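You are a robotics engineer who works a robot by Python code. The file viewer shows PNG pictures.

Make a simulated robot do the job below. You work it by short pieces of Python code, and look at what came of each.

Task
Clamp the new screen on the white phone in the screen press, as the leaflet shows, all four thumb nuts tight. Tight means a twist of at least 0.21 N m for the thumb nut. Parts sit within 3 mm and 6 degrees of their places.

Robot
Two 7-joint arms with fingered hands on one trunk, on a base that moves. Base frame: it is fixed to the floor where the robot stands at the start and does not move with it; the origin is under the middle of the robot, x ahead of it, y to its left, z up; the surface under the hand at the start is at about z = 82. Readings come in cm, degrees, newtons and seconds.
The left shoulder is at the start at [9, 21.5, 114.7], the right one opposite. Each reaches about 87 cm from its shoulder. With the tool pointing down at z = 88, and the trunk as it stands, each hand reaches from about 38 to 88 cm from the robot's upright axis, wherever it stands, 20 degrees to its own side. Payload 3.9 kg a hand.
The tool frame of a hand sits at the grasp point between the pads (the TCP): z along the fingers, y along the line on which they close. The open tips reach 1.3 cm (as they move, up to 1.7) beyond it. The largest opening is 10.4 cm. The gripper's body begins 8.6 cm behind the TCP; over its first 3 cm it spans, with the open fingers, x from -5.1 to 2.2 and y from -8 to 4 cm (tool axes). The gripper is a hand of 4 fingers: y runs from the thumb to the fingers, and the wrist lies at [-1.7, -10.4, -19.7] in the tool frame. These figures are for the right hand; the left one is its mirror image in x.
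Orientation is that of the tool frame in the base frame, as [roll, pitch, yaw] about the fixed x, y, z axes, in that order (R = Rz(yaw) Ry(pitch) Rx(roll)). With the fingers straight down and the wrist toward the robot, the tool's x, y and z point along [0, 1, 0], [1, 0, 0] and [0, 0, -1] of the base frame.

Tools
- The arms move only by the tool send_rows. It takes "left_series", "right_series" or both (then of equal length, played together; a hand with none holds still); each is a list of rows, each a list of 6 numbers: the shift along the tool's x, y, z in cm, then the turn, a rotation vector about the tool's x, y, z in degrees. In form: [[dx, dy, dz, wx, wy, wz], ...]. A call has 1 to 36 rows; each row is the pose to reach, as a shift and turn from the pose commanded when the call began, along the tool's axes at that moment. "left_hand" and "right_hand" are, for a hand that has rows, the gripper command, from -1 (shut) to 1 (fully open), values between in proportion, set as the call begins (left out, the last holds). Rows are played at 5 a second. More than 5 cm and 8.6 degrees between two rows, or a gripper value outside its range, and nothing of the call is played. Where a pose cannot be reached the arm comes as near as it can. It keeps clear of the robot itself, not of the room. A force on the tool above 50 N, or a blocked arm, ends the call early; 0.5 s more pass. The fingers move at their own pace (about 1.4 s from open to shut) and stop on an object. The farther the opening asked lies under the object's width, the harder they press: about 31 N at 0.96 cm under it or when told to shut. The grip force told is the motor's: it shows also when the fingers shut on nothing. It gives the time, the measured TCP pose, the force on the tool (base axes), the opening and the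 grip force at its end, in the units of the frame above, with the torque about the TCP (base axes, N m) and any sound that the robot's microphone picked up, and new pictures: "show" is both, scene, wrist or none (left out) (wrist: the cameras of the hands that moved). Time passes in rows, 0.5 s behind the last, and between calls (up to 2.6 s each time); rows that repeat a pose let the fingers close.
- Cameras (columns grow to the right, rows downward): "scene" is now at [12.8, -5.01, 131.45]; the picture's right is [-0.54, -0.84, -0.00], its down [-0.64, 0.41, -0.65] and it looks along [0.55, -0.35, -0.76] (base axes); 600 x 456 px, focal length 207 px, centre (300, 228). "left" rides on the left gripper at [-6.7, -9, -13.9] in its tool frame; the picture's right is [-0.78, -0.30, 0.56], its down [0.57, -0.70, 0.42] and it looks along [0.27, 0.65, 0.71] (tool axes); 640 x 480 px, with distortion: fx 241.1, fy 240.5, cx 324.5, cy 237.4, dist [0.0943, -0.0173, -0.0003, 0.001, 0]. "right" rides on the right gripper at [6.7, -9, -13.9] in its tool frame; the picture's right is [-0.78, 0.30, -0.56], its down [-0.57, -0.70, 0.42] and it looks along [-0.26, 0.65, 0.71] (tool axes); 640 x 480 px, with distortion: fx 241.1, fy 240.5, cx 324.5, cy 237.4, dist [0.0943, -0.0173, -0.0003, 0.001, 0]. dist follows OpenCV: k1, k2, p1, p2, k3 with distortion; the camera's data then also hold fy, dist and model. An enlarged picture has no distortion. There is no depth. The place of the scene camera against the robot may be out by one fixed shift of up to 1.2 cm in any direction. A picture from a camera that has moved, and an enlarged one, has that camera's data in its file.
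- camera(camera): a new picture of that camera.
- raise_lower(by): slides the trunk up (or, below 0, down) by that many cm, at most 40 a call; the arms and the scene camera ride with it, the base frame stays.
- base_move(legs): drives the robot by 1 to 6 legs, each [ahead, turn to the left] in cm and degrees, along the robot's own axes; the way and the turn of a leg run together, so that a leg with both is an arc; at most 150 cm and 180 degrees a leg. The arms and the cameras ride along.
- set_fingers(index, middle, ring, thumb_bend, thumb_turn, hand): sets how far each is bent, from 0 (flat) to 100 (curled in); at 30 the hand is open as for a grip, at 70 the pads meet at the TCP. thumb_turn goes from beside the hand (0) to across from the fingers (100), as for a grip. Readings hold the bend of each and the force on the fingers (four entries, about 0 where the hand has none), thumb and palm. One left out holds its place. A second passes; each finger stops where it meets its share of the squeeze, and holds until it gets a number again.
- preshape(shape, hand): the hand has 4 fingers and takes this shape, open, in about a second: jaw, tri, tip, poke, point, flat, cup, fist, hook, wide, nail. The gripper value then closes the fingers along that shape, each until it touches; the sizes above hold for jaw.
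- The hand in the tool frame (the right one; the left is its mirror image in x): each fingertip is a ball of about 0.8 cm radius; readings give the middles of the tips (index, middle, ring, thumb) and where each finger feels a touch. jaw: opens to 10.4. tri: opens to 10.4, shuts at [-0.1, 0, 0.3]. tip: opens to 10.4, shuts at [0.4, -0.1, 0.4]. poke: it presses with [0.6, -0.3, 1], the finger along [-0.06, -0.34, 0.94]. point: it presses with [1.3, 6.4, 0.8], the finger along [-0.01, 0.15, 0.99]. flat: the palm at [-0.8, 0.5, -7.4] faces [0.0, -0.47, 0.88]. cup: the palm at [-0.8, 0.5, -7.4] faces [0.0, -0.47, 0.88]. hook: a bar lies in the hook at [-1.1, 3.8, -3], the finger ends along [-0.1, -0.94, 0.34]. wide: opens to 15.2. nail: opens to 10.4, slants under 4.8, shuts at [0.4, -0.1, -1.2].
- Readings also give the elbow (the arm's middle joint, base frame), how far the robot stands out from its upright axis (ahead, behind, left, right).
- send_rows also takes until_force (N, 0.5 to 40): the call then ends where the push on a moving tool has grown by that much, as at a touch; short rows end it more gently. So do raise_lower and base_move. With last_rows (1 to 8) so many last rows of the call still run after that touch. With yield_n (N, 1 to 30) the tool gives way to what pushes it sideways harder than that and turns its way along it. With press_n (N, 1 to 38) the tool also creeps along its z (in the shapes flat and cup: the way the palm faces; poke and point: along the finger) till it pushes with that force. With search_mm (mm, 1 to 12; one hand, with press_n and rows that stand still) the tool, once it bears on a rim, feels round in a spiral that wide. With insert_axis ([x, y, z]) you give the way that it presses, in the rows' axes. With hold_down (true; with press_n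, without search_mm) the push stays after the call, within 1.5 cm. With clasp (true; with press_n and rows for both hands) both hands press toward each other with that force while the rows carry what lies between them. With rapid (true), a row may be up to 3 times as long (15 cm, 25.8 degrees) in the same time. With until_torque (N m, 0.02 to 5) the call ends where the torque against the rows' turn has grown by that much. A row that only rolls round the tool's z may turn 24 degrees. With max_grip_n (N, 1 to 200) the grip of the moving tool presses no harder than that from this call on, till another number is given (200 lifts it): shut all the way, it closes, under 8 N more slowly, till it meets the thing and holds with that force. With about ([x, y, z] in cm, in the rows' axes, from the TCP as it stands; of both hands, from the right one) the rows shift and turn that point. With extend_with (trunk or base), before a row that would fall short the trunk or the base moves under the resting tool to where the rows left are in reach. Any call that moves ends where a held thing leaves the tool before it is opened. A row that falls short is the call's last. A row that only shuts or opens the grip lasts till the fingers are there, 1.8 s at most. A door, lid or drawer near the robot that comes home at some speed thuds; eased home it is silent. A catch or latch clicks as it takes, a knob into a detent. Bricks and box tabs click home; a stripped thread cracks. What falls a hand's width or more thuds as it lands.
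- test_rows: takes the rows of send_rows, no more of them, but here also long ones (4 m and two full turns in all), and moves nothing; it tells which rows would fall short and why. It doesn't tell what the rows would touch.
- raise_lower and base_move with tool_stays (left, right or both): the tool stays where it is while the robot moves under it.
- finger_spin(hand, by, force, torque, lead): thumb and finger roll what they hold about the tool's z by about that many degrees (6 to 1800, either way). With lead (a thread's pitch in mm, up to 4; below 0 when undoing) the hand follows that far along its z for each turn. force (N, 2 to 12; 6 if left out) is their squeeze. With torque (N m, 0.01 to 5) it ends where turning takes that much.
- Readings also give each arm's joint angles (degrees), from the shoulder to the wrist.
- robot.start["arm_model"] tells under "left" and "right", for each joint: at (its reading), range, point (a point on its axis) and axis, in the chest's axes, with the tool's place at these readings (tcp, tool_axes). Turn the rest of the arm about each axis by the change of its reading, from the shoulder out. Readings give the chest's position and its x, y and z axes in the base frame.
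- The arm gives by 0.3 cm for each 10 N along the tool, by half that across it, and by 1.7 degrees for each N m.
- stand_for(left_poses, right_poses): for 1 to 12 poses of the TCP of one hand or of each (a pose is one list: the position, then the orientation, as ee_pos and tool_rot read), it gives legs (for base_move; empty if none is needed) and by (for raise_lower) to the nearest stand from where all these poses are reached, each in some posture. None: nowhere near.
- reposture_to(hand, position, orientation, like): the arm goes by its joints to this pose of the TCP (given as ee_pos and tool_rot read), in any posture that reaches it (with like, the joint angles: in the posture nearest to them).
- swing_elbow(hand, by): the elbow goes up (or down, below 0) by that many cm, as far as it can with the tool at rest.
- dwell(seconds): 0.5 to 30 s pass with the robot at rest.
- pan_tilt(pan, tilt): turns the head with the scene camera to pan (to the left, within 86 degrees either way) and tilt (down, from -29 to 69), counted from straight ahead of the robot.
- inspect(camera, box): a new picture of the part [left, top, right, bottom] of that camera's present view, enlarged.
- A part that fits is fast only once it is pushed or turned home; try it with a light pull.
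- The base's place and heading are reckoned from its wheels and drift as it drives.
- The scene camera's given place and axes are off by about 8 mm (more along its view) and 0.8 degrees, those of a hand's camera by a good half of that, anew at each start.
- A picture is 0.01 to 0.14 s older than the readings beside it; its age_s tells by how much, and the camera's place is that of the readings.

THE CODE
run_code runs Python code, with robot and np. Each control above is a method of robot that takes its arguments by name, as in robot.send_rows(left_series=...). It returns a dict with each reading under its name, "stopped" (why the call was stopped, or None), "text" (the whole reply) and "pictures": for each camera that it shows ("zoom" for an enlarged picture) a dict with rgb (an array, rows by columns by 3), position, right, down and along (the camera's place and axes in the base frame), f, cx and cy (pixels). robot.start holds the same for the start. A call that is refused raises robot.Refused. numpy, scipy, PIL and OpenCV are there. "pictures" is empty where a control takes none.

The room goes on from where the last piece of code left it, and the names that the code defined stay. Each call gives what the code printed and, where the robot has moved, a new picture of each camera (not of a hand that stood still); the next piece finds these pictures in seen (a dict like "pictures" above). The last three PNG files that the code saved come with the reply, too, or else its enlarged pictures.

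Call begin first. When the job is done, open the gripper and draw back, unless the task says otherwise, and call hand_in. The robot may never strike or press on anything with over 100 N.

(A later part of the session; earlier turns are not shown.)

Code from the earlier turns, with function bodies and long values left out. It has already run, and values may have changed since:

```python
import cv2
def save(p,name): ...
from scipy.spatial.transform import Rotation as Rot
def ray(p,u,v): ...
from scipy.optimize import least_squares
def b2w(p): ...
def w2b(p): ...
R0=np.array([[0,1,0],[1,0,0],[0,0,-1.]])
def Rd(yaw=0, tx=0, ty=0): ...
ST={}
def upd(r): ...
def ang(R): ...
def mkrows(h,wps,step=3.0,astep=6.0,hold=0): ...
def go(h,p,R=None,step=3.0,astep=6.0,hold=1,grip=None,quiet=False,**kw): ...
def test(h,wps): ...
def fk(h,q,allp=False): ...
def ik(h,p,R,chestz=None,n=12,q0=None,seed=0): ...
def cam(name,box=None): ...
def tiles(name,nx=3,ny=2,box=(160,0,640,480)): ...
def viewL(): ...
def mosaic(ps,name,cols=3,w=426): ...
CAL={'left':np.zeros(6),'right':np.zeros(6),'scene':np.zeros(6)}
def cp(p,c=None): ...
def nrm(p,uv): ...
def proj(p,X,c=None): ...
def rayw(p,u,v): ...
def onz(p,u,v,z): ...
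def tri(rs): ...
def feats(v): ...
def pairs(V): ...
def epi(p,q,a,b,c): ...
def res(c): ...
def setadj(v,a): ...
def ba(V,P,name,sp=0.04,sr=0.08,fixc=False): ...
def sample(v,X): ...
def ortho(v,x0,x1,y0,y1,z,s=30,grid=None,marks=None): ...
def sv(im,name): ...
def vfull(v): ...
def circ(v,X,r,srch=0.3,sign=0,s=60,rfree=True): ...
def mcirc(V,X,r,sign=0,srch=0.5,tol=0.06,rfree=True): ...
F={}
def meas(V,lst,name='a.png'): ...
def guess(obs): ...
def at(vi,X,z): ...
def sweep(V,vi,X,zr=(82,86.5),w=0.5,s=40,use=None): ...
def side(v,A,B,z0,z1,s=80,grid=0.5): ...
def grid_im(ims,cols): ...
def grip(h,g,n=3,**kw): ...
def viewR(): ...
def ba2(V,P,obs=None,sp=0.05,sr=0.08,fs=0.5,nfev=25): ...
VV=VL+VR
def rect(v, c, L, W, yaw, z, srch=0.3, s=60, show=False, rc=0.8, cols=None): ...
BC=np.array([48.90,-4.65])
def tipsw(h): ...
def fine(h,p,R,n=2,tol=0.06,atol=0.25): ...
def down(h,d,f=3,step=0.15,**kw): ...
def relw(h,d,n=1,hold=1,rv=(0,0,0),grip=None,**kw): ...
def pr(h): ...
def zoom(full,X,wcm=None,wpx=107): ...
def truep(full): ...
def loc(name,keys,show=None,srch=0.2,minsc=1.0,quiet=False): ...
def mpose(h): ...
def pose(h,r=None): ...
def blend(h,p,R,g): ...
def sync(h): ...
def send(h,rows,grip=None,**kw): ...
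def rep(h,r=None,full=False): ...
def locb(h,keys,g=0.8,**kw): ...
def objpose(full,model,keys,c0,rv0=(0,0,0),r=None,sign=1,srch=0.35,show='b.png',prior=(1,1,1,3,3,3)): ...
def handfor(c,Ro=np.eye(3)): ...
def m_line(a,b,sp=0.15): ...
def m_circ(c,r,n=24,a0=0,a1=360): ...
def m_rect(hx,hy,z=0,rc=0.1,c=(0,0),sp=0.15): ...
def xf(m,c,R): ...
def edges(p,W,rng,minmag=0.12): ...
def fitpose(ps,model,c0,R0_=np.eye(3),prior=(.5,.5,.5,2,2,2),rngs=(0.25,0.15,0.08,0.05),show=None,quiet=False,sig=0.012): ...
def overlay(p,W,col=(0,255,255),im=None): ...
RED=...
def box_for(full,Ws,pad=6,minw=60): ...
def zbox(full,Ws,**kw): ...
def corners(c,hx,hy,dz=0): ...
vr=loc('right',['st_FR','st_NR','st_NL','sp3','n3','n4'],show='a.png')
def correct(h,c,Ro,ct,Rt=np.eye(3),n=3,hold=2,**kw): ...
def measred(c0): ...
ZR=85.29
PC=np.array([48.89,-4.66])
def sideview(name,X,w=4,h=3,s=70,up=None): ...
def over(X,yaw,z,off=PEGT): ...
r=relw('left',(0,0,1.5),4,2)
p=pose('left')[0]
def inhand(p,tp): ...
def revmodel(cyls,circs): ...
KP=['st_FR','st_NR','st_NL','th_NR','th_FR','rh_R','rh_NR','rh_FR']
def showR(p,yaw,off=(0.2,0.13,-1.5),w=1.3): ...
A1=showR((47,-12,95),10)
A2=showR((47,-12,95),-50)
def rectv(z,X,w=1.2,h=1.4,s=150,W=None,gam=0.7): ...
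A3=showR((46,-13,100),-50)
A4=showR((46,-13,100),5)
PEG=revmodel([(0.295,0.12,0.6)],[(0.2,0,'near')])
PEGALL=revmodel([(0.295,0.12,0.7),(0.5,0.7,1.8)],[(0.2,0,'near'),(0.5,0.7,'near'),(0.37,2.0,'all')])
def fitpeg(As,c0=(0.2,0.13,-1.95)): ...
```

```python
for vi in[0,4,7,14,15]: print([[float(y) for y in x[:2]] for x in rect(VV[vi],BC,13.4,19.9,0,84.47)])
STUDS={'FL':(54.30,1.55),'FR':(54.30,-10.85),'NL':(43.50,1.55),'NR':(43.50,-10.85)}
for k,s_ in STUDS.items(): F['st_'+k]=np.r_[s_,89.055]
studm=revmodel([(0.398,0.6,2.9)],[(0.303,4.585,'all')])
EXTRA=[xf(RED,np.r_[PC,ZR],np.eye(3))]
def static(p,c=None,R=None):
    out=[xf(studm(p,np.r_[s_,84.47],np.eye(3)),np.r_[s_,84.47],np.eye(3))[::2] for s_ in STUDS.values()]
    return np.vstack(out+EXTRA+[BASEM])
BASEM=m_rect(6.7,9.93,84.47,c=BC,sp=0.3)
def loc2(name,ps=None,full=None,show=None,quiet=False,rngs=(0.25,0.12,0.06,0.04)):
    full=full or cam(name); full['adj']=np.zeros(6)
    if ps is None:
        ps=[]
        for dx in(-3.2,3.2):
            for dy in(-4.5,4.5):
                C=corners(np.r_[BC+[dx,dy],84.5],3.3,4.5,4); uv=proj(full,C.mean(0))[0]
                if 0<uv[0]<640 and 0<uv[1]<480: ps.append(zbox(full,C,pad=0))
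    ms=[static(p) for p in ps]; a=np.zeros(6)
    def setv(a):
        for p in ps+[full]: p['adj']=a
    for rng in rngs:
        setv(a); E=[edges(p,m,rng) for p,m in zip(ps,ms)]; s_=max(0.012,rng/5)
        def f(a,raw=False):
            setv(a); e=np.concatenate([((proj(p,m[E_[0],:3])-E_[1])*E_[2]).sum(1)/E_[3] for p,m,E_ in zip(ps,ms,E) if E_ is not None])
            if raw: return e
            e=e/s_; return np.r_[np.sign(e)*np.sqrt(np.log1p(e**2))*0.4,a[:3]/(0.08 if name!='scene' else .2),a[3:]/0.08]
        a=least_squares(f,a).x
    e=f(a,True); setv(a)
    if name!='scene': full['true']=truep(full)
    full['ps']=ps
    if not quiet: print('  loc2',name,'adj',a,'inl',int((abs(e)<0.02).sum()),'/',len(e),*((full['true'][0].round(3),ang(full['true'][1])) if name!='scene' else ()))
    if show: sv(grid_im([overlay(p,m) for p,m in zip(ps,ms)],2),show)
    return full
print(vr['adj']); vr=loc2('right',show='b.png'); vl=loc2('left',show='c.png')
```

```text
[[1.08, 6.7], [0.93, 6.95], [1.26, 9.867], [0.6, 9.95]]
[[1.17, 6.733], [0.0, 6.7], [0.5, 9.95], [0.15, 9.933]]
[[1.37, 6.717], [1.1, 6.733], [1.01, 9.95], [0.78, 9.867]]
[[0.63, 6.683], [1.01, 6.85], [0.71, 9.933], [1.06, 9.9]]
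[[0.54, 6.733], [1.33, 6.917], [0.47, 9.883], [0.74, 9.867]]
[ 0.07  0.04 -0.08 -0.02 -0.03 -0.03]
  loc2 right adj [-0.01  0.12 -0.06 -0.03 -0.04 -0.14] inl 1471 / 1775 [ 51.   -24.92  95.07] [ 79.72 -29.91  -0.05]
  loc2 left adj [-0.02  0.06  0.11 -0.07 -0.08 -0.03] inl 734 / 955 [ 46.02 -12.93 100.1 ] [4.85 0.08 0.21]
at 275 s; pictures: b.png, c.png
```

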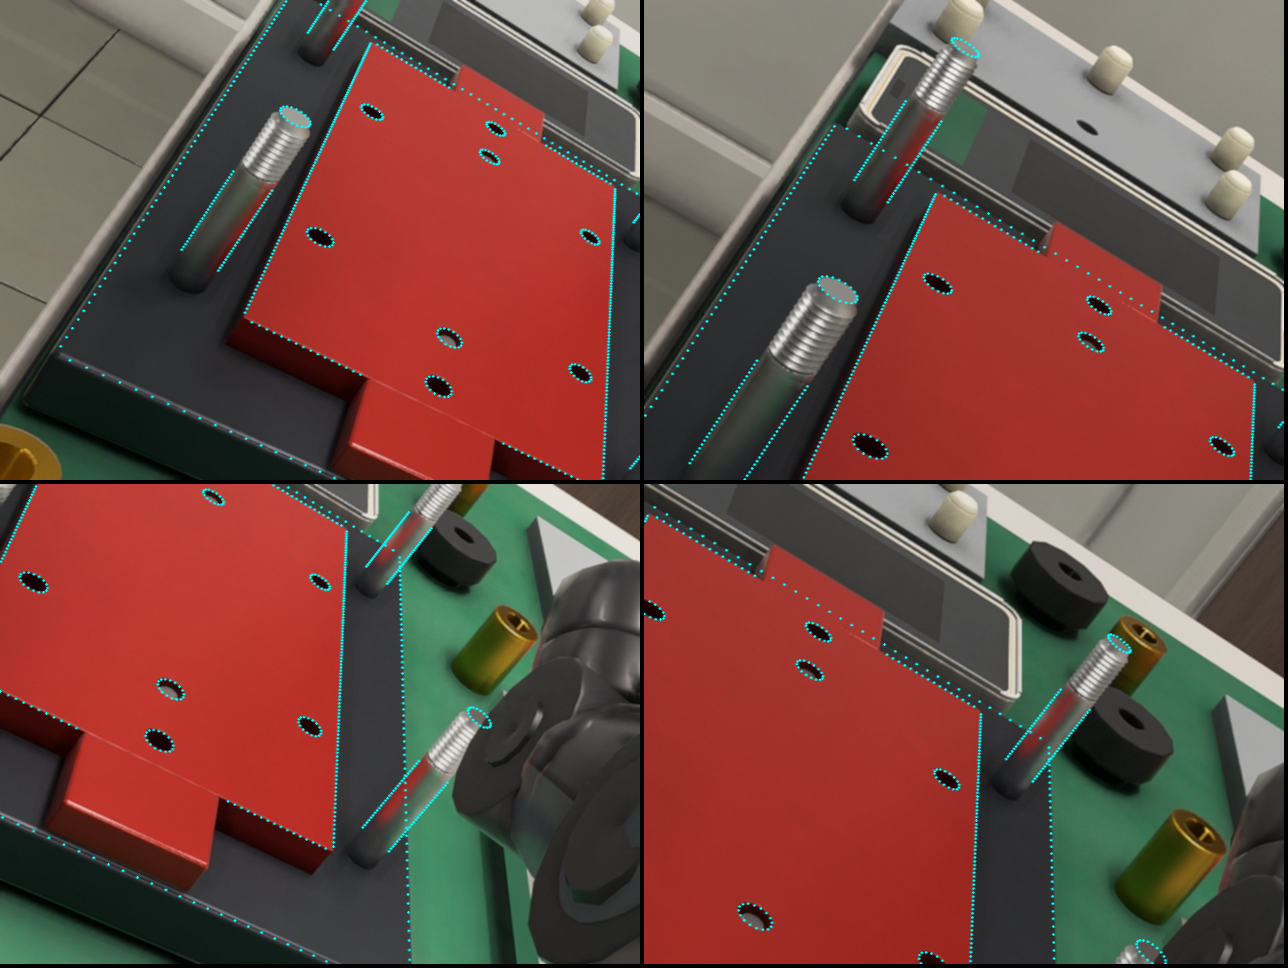

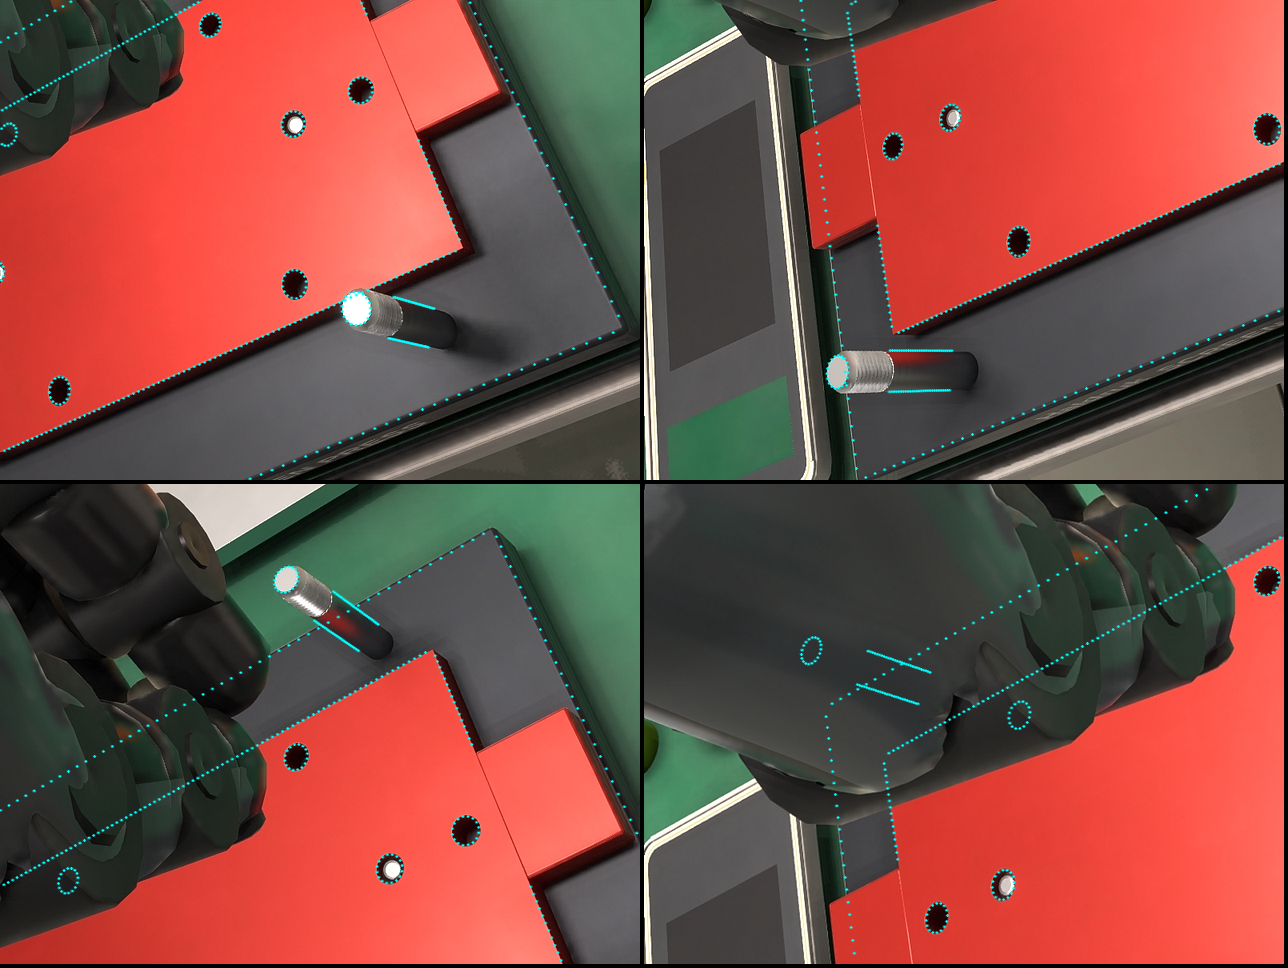

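```python
BASEM=np.zeros((0,6))
def showR(p,yaw,off=(0.2,0.13,-1.5),w=1.3):
    if p is not None: go('left',p,Rd(yaw),quiet=True,hold=2)
    vl=loc2('left',quiet=True); blend('left',*vl['true'],0.8); vr=loc2('right',quiet=True)
    X=vl['true'][0]+vl['true'][1]@R0.T@np.array(off)
    z=zbox(vr,corners(X-[0,0,w],w,w,2*w),pad=0,minw=30); return inhand(z,vl['true'])
A1=showR(None,5); A2=showR((47,-10,99),-50)
cpeg,Rpeg=fitpeg([A1,A2])
def handpose(X,yaw,c,Ro=None):
    A=Rot.from_euler('z',yaw,degrees=True).as_matrix()
    if Ro is not None: A=A@Ro.T
    return np.array(X,float)-A@c, A@R0
H=F['rh_L']
go('left',*handpose(H+[0,0,7],0,cpeg),quiet=True)
go('left',*handpose(H+[0,0,0.6],0,cpeg),step=0.8,until_force=3)
def hover(H):
    vl=loc2('left'); blend('left',*vl['true'],0.9); vr=loc2('right',quiet=True)
    A=vl['true'][1]@R0.T; X=vl['true'][0]+A@cpeg
    z=zbox(vr,corners(X-[0,0,1.2],1.3,1.3,2.6),pad=0,minw=30)
    c,Ro=fitpose([z],PEG,X,A@Rpeg,prior=(.1,.05,.05,.5,.5,.01),rngs=(0.12,0.06,0.04),quiet=True)
    print('  stem by hand',X-H,' with right cam',c-H)
    sv(rectv(z,H+[0,0,.6],1.8,1.5,150,W=np.vstack([xf(PEGALL(z,c,Ro),c,Ro),m_circ(H,.31)])),'b.png'); return X,c
X,c=hover(H)
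```

```text
fit [ 0.17  0.26 -1.91] rot [1.05 3.73 0.  ] inl 62 / 64 sd [0.01 0.02 0.01 2.62 1.67 0.01]
left: est=[48.73  1.84 87.77] p=[48.74  1.85 87.73] ang=[-0.3  0.   0. ] F=[-0.22  0.78 -0.1 ] T=[ 0.01 -0.01  0.02] open=0.0 grip=10.4
   left_touch: [[-0.31, 0.54, 0.37], [0.59, 0.39, 0.43], -, [0.07, -0.07, 0.3]]
  loc2 left adj [ 0.06  0.05 -0.   -0.04 -0.06  0.02] inl 1025 / 1290 [48.8   1.93 87.77] [-0.31  0.08  0.09]
  stem by hand [0.08 0.1  0.56]  with right cam [0.11 0.1  0.55]
at 283 s; pictures: scene, left, a.png, b.png
```

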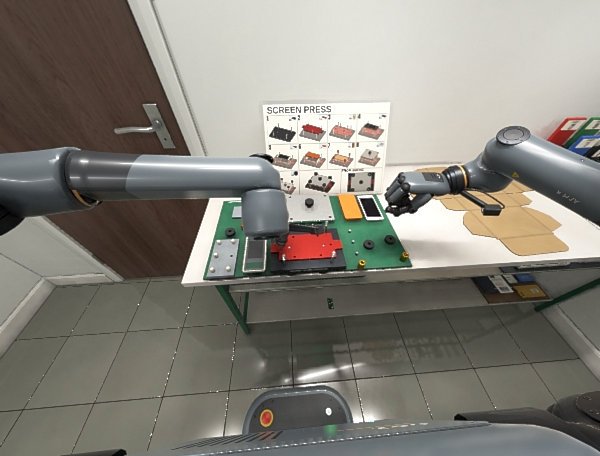

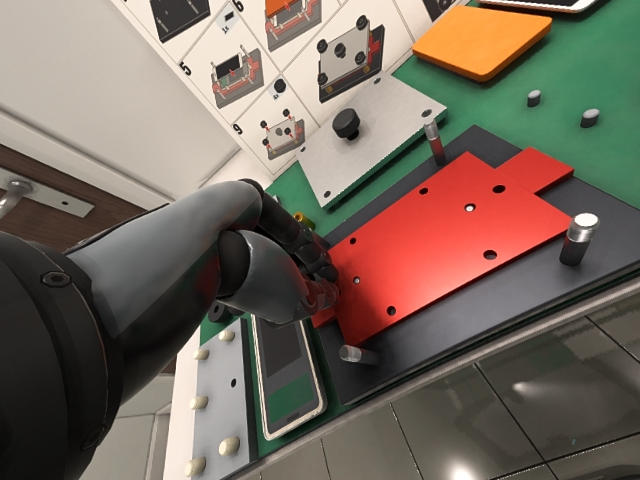

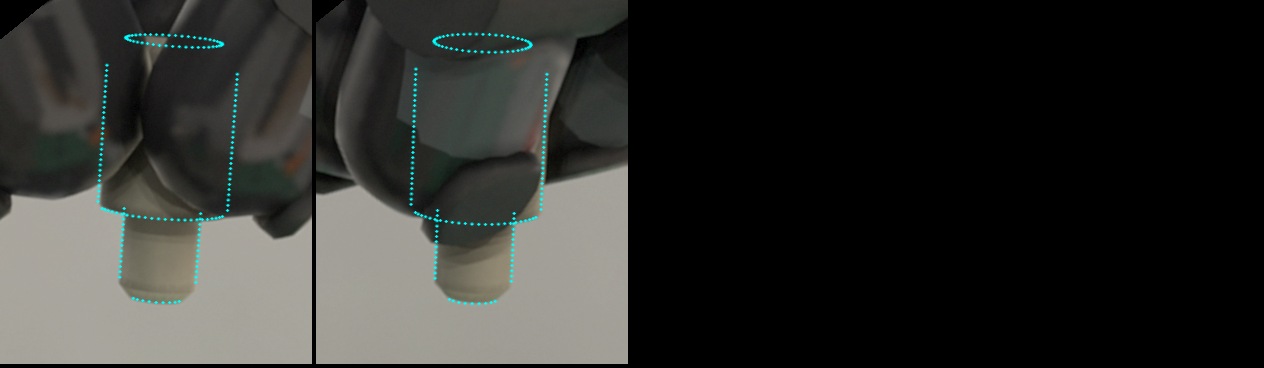

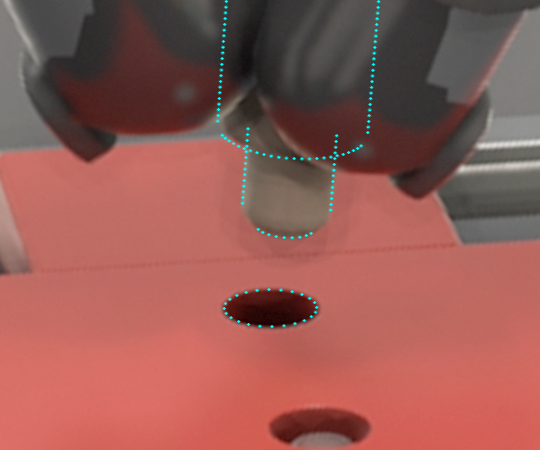

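```python
cpeg=np.array([0.19,0.21,-1.91]); Rc=Rot.from_rotvec([0,2.5,0],degrees=True).as_matrix()
go('left',*handpose(H+[0,0,0.25],0,cpeg,Rc),step=0.2,astep=1,quiet=True,hold=2)
X,c=hover(H)
e=(c-H); relw('left',(-e[0],-e[1],0),2,1)
r=down('left',0.95,3,0.06)
upd(robot.dwell(seconds=0.5)); print(ST['left_mean force'],ST['left_finger forces'],ST.get('left_touch'))
X,c=hover(H)
```

```text
loc2 left adj [ 0.04  0.03 -0.07 -0.03 -0.03 -0.04] inl 1054 / 1338 [48.67  1.91 87.52] [ 0.13 -2.55 -0.15]
  stem by hand [0.05 0.03 0.33]  with right cam [0.06 0.04 0.33]
left: est=[48.6   1.86 87.  ] p=[48.54  1.8  87.  ] ang=[ 0.1 -2.6 -0.2] F=[0.35 1.23 0.7 ] T=[ 0.02 -0.01 -0.05] open=0.0 grip=10.0
   left_touch: [[-0.32, 0.47, 0.44], [0.6, 0.45, 0.34], -, [0.13, -0.11, 0.33]] | stopped in row 12 (left hand): the force on the tool changed by as much as was asked; the commanded pose now lies on the row's line, as far along as the tool got
[0.22, 0.32, 0.75] [8.3, 9.2, 0.0, 0.0, 7.8, 0.0] [[-0.26, 0.49, 0.44], [0.48, 0.39, 0.36], None, [0.05, -0.14, 0.39]]
  loc2 left adj [-0.03 -0.07  0.04 -0.03 -0.07  0.01] inl 1044 / 1326 [48.56  1.81 87.03] [ 0.09 -2.53 -0.14]
  stem by hand [-0.05 -0.07 -0.16]  with right cam [-0.   -0.05 -0.12]
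at 288 s; pictures: scene, left, b.png
```

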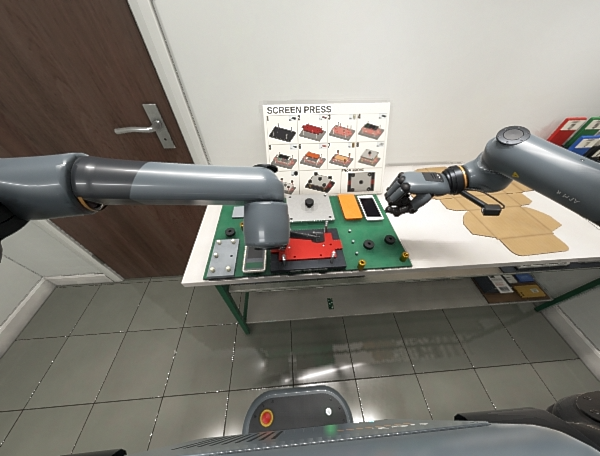

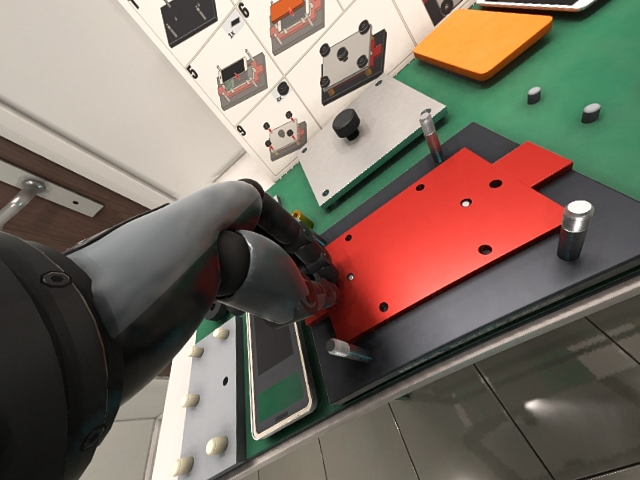

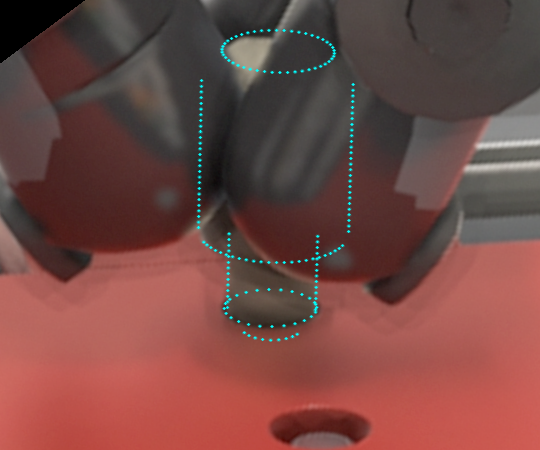

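```python
relw('left',(0.03,0.05,0),1,0)
r=down('left',0.6,7,0.05)
upd(robot.dwell(seconds=0.5)); print(ST['left_mean force'],ST['left_finger forces'],ST.get('left_touch'))
X,c=hover(H)
```

```text
left: est=[48.59  1.86 86.42] p=[48.53  1.68 86.67] ang=[ 0.1 -2.7 -0.1] F=[-0.13 -1.25  7.9 ] T=[ 0.   -0.03  0.  ] open=0.0 grip=9.8
   left_touch: [[-0.27, 0.51, 0.42], [0.63, 0.36, 0.35], -, [0.11, -0.12, 0.33]]
[-0.81, 0.17, 7.32] [8.3, 8.4, 0.1, 0.0, 10.0, 0.0] [[-0.33, 0.55, 0.39], [0.61, 0.35, 0.3], None, [0.01, -0.09, 0.3]]
  loc2 left adj [ 0.06  0.16 -0.01 -0.04  0.04  0.01] inl 1053 / 1327 [48.62  1.84 86.76] [ 0.13 -2.77 -0.12]
  stem by hand [ 0.02 -0.04 -0.43]  with right cam [-0.01 -0.05 -0.46]
at 291 s; pictures: scene, b.png
```

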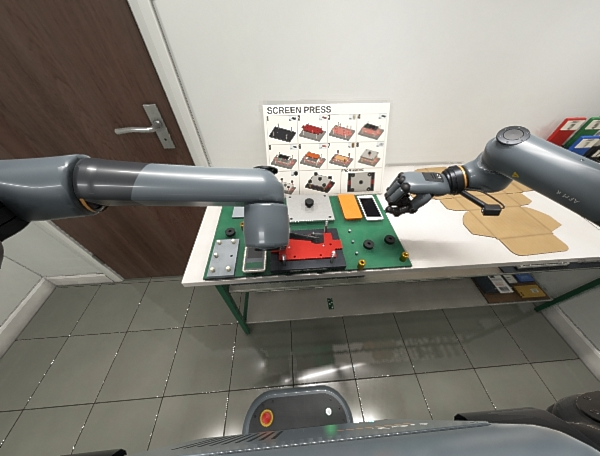

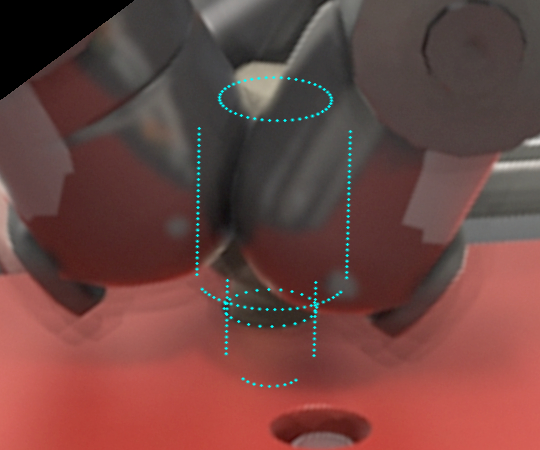

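```python
relw('left',(0,0,0.3),2,1); rep('left')
grip('left',-0.6,6); rep('left',full=True)
relw('left',(0,0,2.5),5,1)
def pegcheck(H,name='b.png',z0=-0.7):
    vl=loc2('left',quiet=True); blend('left',*vl['true'],0.9); vr=loc2('right',quiet=True)
    zs=[zbox(v_,corners(H-[0,0,.3],1,1,2.3),pad=0,minw=30) for v_ in(vl,vr)]
    m=revmodel([(0.5,0.75,1.75)],[(0.5,0.7,'near'),(0.375,2.0,'far')])
    c,Ro=fitpose(zs,m,H+[0,0,z0],prior=(.05,.05,.3,3,3,.01),rngs=(0.3,0.15,0.08,0.04),quiet=True)
    print('  peg rel. seat',c-H+[0,0,.7],'tilt',Rot.from_matrix(Ro).as_rotvec(degrees=True)[:2])
    sv(grid_im([rectv(z,H+[0,0,.7],1.4,1.4,130,W=np.vstack([xf(m(z,c,Ro),c,Ro)])) for z in zs],2),name); return c
c=pegcheck(H)
```

```text
left: est=[48.62  1.84 87.01] p=[48.6   1.74 86.8 ] ang=[ 0.1 -2.6 -0.1] F=[-0.49 -0.64  1.7 ] T=[-0.02  0.02  0.01] open=0.0 grip=9.9
left: est=[48.62  1.84 87.01] p=[48.6   1.76 86.75] ang=[ 0.1 -2.6 -0.1] F=[-0.18 -0.62  0.  ] T=[ 0.03  0.   -0.01] open=2.1 grip=0.1
   q=[85.9, 53.1, -82.8, 118.0, -128.8, 76.1, -88.9] elbow=[ 34.05  36.02 116.56] chestz=111.69
   ff=[0.1, 0.0, 0.1, 0.0, 0.1, 0.0] bend=[62.0, 62.0, 95.0, 62.0, 100.0] tips=[[-0.78, 1.88, 0.37], [1.06, 1.83, 0.32], [3.02, -0.68, -5.34], [-0.01, -1.95, 0.41]]
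  peg rel. seat [0.   0.01 0.11] tilt [0.82 5.97]
at 295 s; pictures: scene, left, b.png
```

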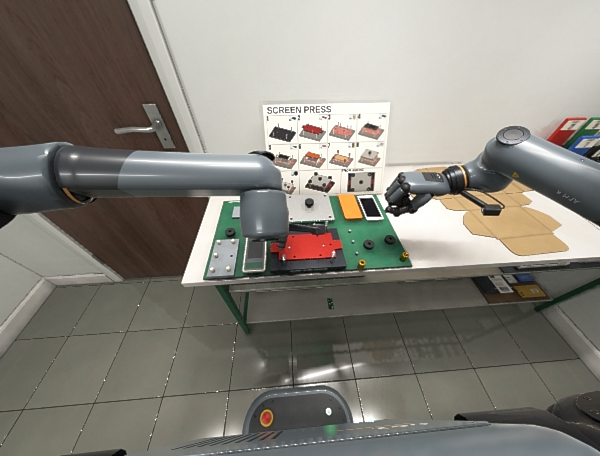

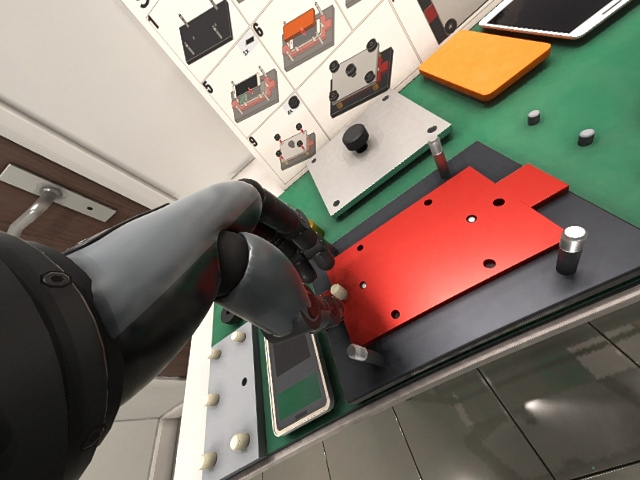

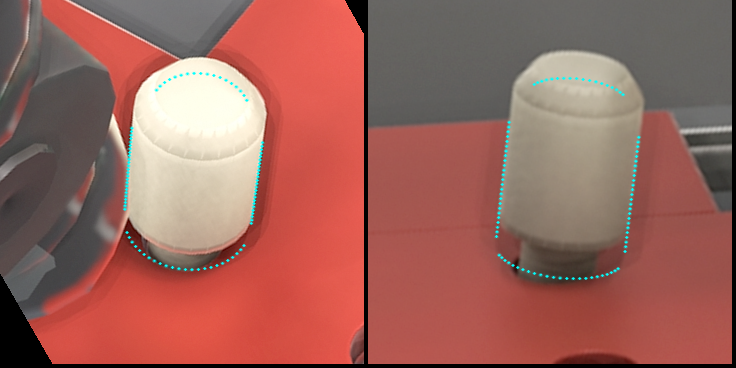

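```python
tip=np.array([-0.8,1.83,0.37])
top=H+[0.17,-0.02,1.63]
def tipto(X,yaw,t=tip):
    R=Rd(yaw); return np.array(X,float)-R@t,R
go('left',*tipto(top+[0,0,2.5],0),step=1,quiet=True)
go('left',*tipto(top+[0,0,1.2],0),step=0.5,quiet=True,until_force=3)
vl=loc2('left'); blend('left',*vl['true'],0.9); go('left',*tipto(top+[0,0,1.1],0),quiet=True)
r=down('left',0.7,1.5,0.04); print(tipsw('left')[0]-top)
vr=loc2('right',quiet=True); z=zbox(vr,corners(H-[0,0,.3],1.5,1.5,3.3),pad=0,minw=30)
sv(rectv(z,H+[0,0,1.2],2,1.8,120),'a.png')
```

```text
loc2 left adj [ 0.1   0.02 -0.06 -0.16 -0.13  0.17] inl 1070 / 1291 [47.3   2.85 88.49] [ 0.35 -0.28  0.44]
left: est=[47.23  2.87 88.22] p=[47.22  2.74 88.22] ang=[-0.3  0.2  0.1] F=[ 0.26 -0.11  1.6 ] T=[-0.02 -0.03 -0.01] open=2.12 grip=0.1
   left_touch: [[-1.17, 1.94, 1.34], -, -, -] | stopped in row 10 (left hand): the force on the tool changed by as much as was asked; the commanded pose now lies on the row's line, as far along as the tool got
[-0.06  0.01  0.92]
at 300 s; pictures: scene, left, a.png
```

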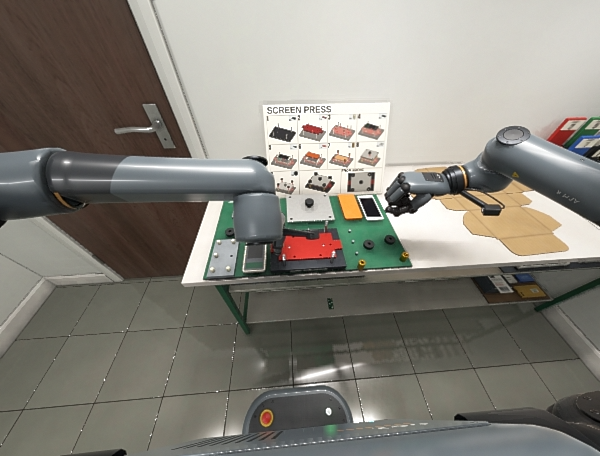

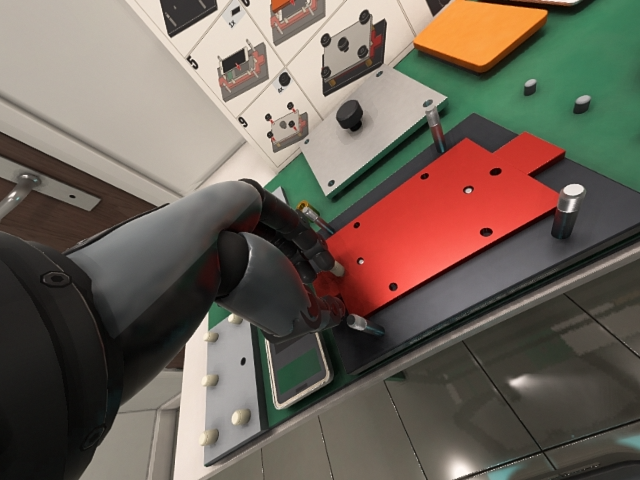

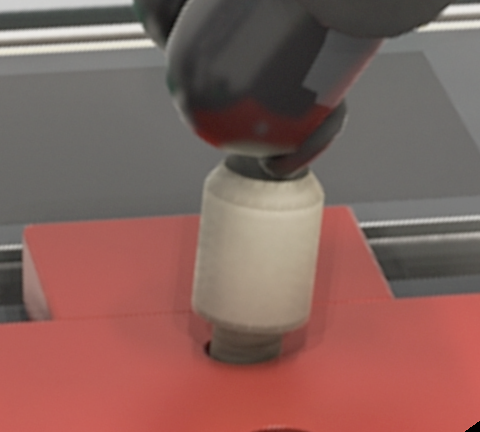

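```python
def peek(H,w=2,h=1.8,s=120,dz=1.2):
    vr=loc2('right',quiet=True); z=zbox(vr,corners(H+[0,0,dz-h],w*.8,w*.8,2*h),pad=0,minw=30); return rectv(z,H+[0,0,dz],w,h,s)
ims=[]
for i in range(2):
    r=relw('left',(-0.12,0,-0.04),3,3); print(ST['left_mean force'],ST.get('left_touch'),mpose('left')[0]); ims.append(peek(H))
sv(grid_im(ims,2),'a.png')
```

```text
[0.47, -0.2, 1.96] [[-1.12, 1.85, 1.26], None, None, None] [46.95  2.86 88.19]
[0.25, -0.12, 2.69] [[-1.05, 1.91, 1.25], None, None, None] [46.95  2.86 88.16]
at 303 s; pictures: scene, left, a.png
```

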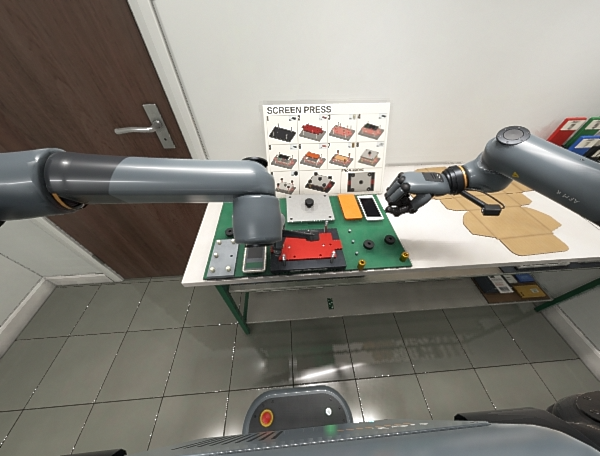

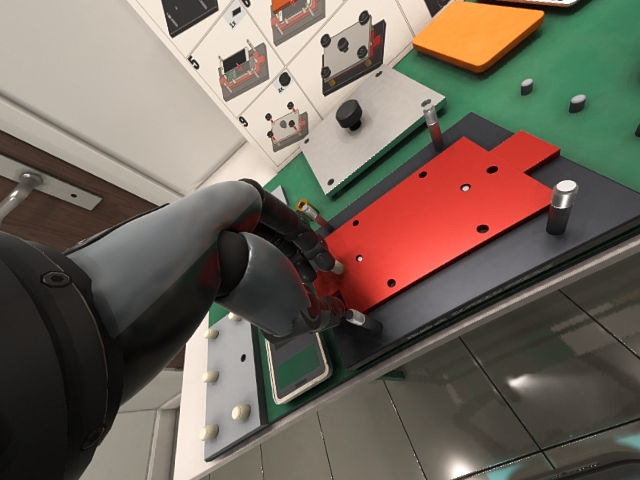

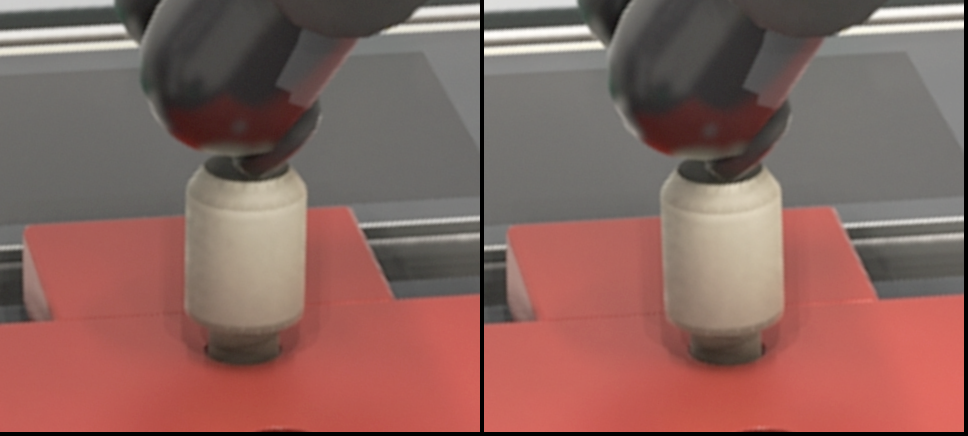

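```python
c=pegcheck(H,z0=-0.4)
```

```text
peg rel. seat [ 0.   -0.01  0.33] tilt [ 0.05 -0.87]
at 303 s; pictures: b.png
```

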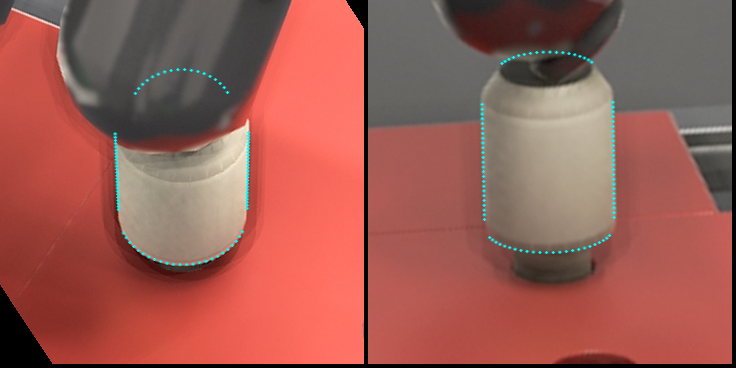

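```python
relw('left',(0.03,0,0),1,0)
ims=[]
for i in range(5):
    r=relw('left',(0,0,-0.15),2,3); print(ST['left_mean force'],ST.get('left_touch')[0],ST['left_fingertips'][0],mpose('left')[0],[l for l in r['text'].split('\n') if 'sound' in l or 'click' in l]); ims.append(peek(H,1.4,1.5,110))
    if ST['left_mean force'][2]>14: break
sv(grid_im(ims,3),'a.png')
```

```text
[-0.23, -0.34, 4.19] [-0.91, 1.84, 1.22] [-0.8, 1.71, 0.44] [46.88  2.86 88.11] []
[-0.65, 0.47, 6.92] [-0.74, 2.01, 1.31] [-0.81, 1.86, 0.34] [46.95  2.78 88.06] []
[-0.13, 0.15, 5.45] [-0.95, 2.03, 1.33] [-0.86, 1.92, 0.44] [46.97  2.87 87.82] []
[0.22, 0.65, 6.36] [-0.77, 1.93, 1.16] [-0.82, 1.78, 0.38] [46.83  2.79 87.73] []
[0.45, 0.75, 10.5] [-0.78, 1.87, 1.32] [-0.82, 1.78, 0.38] [46.86  2.8  87.7 ] []
at 309 s; pictures: scene, left, a.png
```

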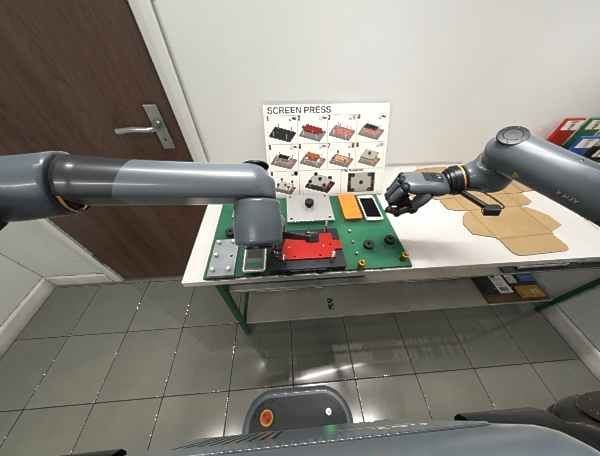

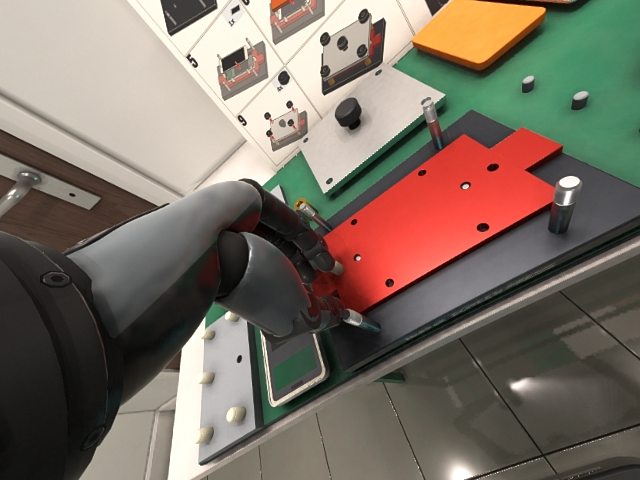

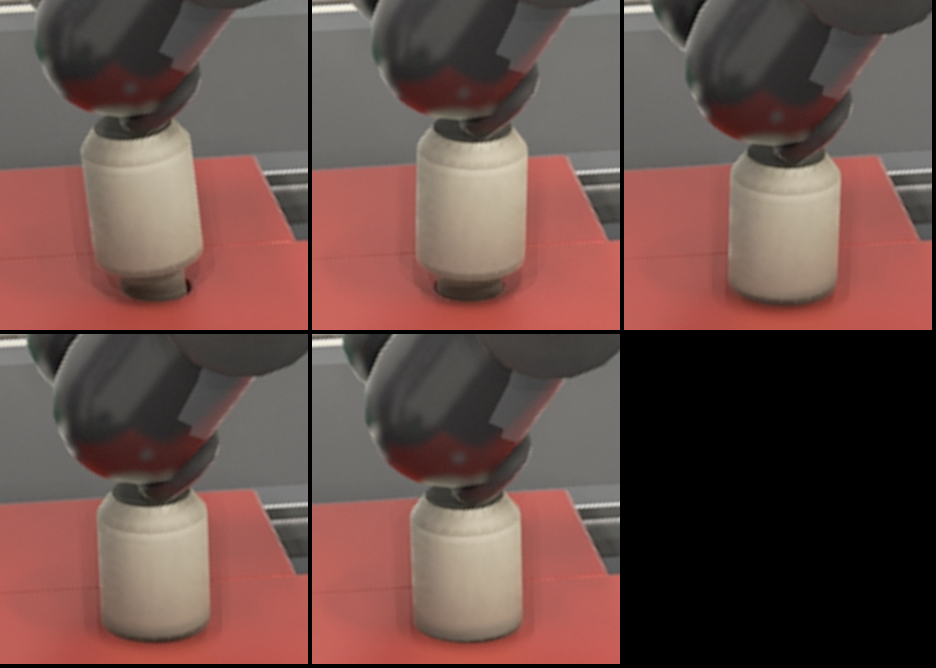

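```python
relw('left',(0,0,2.0),4,1); sync('left')
c=pegcheck(H)
def presson(X,yaw,fmax,maxd=1.3,t=tip,zoff=1.25,verbose=True):
    go('left',*tipto(np.array(X)+[0,0,zoff],yaw,t),step=0.8,quiet=True,until_force=3)
    r=relw('left',(0,0,-0.6),12,0,until_force=1.5); d=0; out=[]
    while d<maxd:
        relw('left',(0,0,-0.13),2,2); d+=0.13; f=ST['left_mean force'][2]; out.append((round(f,1),round(float(mpose('left')[0][2]),2)))
        if f>fmax: break
    print('  press',out); return out
for dy in(3.9,-3.9):
    go('left',*tipto(np.r_[PC+[0,dy],ZR+3.2],0),quiet=True)
    presson(np.r_[PC+[0,dy],ZR],0,15)
    relw('left',(0,0,2.5),4,1); sync('left')
go('left',(*BC,92),Rd(0),quiet=True)
vl=loc('left',['st_FR','st_NR','st_NL','th_NR','th_FR','n3'],quiet=True); c0=np.r_[PC,ZR]
fitpose([zbox(vl,corners(c0+[0,-4.5,0],4.3,3.3)),zbox(vl,corners(c0+[-2,5,0],2.3,2.7))],RED,c0)
vr=loc2('right',quiet=True); sv(side(zbox(vr,corners(np.r_[PC+[0,-7.61],84.5],4.5,0.5,1),pad=2),(44,-12.27),(54,-12.27),84,85.8,100),'a.png')
```

```text
peg rel. seat [ 0.02  0.01 -0.03] tilt [ 0.64 -0.15]
left: est=[47.06  0.04 87.16] p=[46.98 -0.15 87.16] ang=[-0.4  0.2  0.1] F=[-0.83 -0.35  1.2 ] T=[-0.01 -0.    0.01] open=2.02 grip=0.1
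   left_touch: [-, [1.65, 1.9, 0.84], -, -] | stopped in row 4 (left hand): the force on the tool changed by as much as was asked; the commanded pose now lies on the row's line, as far along as the tool got
  !! off by [-0.02 -0.02  0.62]
  press [(1.5, 87.07), (2.4, 87.04), (2.8, 86.93), (1.8, 86.76), (1.6, 86.49), (2.4, 86.48), (4.4, 86.5), (6.0, 86.47), (8.7, 86.39), (12.6, 86.39), (14.1, 86.39)]
  !! off by [0.12 0.05 0.56]
  !! off by [0.1  0.02 0.73]
  !! off by [ 0.11 -0.    0.86]
  press [(3.0, 86.56), (5.8, 86.55), (6.2, 86.4), (9.9, 86.44), (11.6, 86.53), (14.6, 86.57), (17.7, 86.57)]
  fit [48.93 -4.6  85.29] rot [ 0.06  0.09 -0.3 ] inl 284 / 326 sd [0.01 0.   0.01 0.12 0.11 0.04]
at 341 s; pictures: scene, left, b.png, a.png
```

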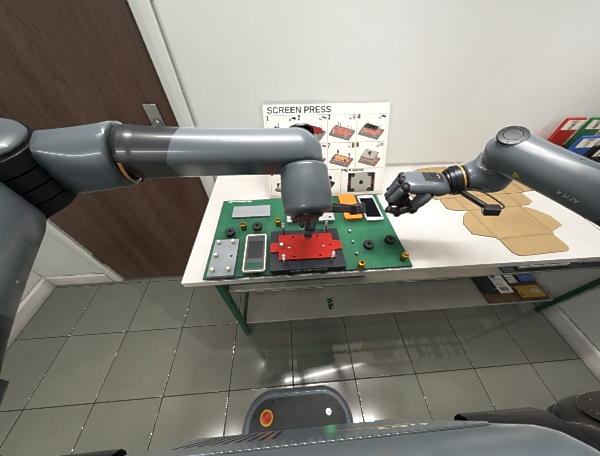

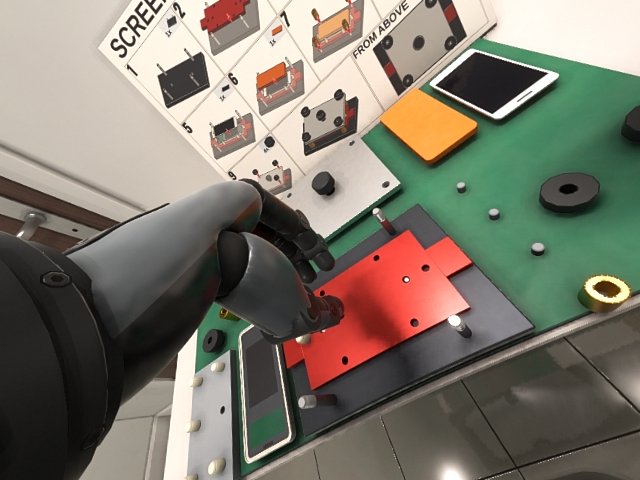

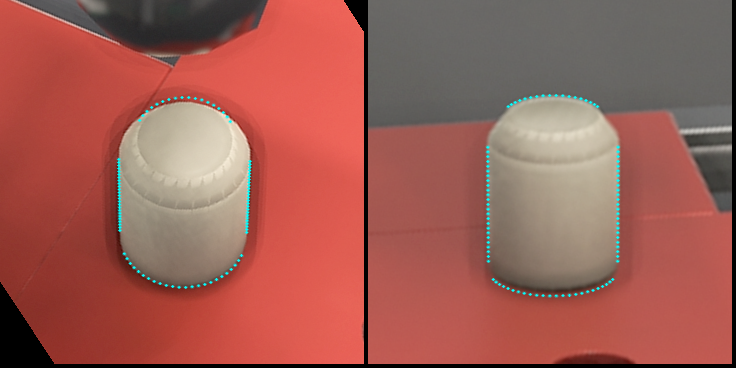

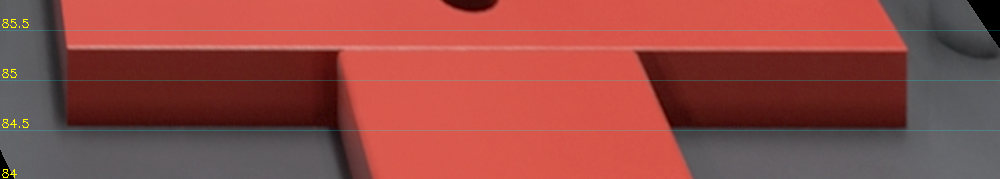

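```python
go('left',(50,3,91),Rd(0),quiet=True); c=pegcheck(F['rh_L'])
def caps(a,h='left',shape='tri'):
    # a: half distance of the ball centres
    s=1 if h=='left' else -1; C=[]
    for x in ([-0.85,1.1] if shape=='tri' else [-0.85]):
        C+=[((s*x,a,0.4),(s*x,a+1.0,-1.2),0.88),((s*x,a+1.0,-1.2),(s*x,a*0.7+2.55,-3.7),0.9),((s*x,a*0.7+2.55,-3.7),(s*x,3.5,-8),1.0)]
    C+=[((0,-a,0.35),(0,-a-1.1,-1.9),1.1),((0,-a-1.1,-1.9),(0,-a*0.7-2.6,-4.8),1.2),((0,-a*0.7-2.6,-4.8),(0,-4,-8),1.5)]
    C+=[((s*3,2.3,-4.2),(s*3,-0.5,-4.2),0.9),((s*3,2.3,-4.2),(s*3,3,-8),1.0)]
    if shape!='tri': C+=[((s*1.1,2.3,-3.4),(s*1.1,0,-3.4),0.9)]
    return C
OBST=[(np.array(s_),0.4,89.06) for s_ in STUDS.values()]
def clear(p,R,a,obst,h='left',shape='tri'):
    m=9
    for A,B,r in caps(a,h,shape):
        P=p+(np.array(A)+np.linspace(0,1,8)[:,None]*(np.array(B)-np.array(A)))@R.T
        for c,rr,zt in obst:
            dh=np.maximum(np.linalg.norm(P[:,:2]-c,axis=1)-rr,0); dz=np.maximum(P[:,2]-zt,0); m=min(m,(np.hypot(dh,dz)-r).min())
    return m
HOLES=['rh_L','rh_FL','rh_NL','rh_FR','rh_NR','rh_R']
for k in HOLES[1:]:
    ob=OBST+[(F[j][:2],0.5,86.6) for j in HOLES[:HOLES.index(k)]]
    ys=list(range(-50,51,10))
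    print(k,'ins',[(y,round(float(clear(*handpose(F[k]+[0,0,-0.6],y,cpeg),1.9,ob)),1)) for y in ys])
    print(k,'prs',[(y,round(float(clear(*tipto(F[k]+[0,0,2.2],y),1.9,ob)),1)) for y in ys])
```

```text
peg rel. seat [ 0.02  0.01 -0.01] tilt [-1.85  1.02]
rh_FL ins [(-50, 0.7), (-40, 0.7), (-30, 0.8), (-20, 0.8), (-10, 0.8), (0, 0.5), (10, 0.2), (20, -0.3), (30, -0.8), (40, -0.9), (50, -0.6)]
rh_FL prs [(-50, 0.3), (-40, 0.0), (-30, -0.1), (-20, 0.0), (-10, -0.1), (0, -0.1), (10, 0.0), (20, 0.3), (30, 0.7), (40, 0.9), (50, 0.9)]
rh_NL ins [(-50, -1.1), (-40, -0.6), (-30, -0.0), (-20, 0.5), (-10, 1.0), (0, 1.0), (10, 0.9), (20, 0.8), (30, 0.8), (40, 0.8), (50, 0.8)]
rh_NL prs [(-50, -0.8), (-40, -1.0), (-30, -0.6), (-20, -0.0), (-10, 0.5), (0, 0.9), (10, 0.6), (20, 0.4), (30, 0.2), (40, 0.1), (50, 0.1)]
rh_FR ins [(-50, -0.4), (-40, -0.9), (-30, -0.9), (-20, -0.5), (-10, -0.0), (0, 0.4), (10, 0.7), (20, 1.0), (30, 1.3), (40, 1.7), (50, 1.8)]
rh_FR prs [(-50, 0.8), (-40, 0.9), (-30, 1.0), (-20, 1.1), (-10, 1.3), (0, 1.5), (10, 1.7), (20, 1.9), (30, 2.0), (40, 2.0), (50, 2.0)]
rh_NR ins [(-50, 1.1), (-40, 1.4), (-30, 1.8), (-20, 1.7), (-10, 1.3), (0, 1.0), (10, 0.6), (20, 0.1), (30, -0.4), (40, -1.0), (50, -1.2)]
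rh_NR prs [(-50, 1.9), (-40, 2.0), (-30, 2.0), (-20, 2.0), (-10, 2.0), (0, 2.0), (10, 1.9), (20, 1.3), (30, 0.8), (40, 0.2), (50, -0.4)]
rh_R ins [(-50, 0.7), (-40, 0.7), (-30, 0.9), (-20, 0.5), (-10, 0.4), (0, 0.5), (10, 0.9), (20, 0.7), (30, 0.7), (40, 1.0), (50, 1.1)]
rh_R prs [(-50, 0.4), (-40, 0.0), (-30, -0.1), (-20, 0.1), (-10, -0.0), (0, -0.6), (10, -0.5), (20, 0.1), (30, 0.9), (40, 1.6), (50, 1.6)]
at 342 s; pictures: scene, left, b.png
```

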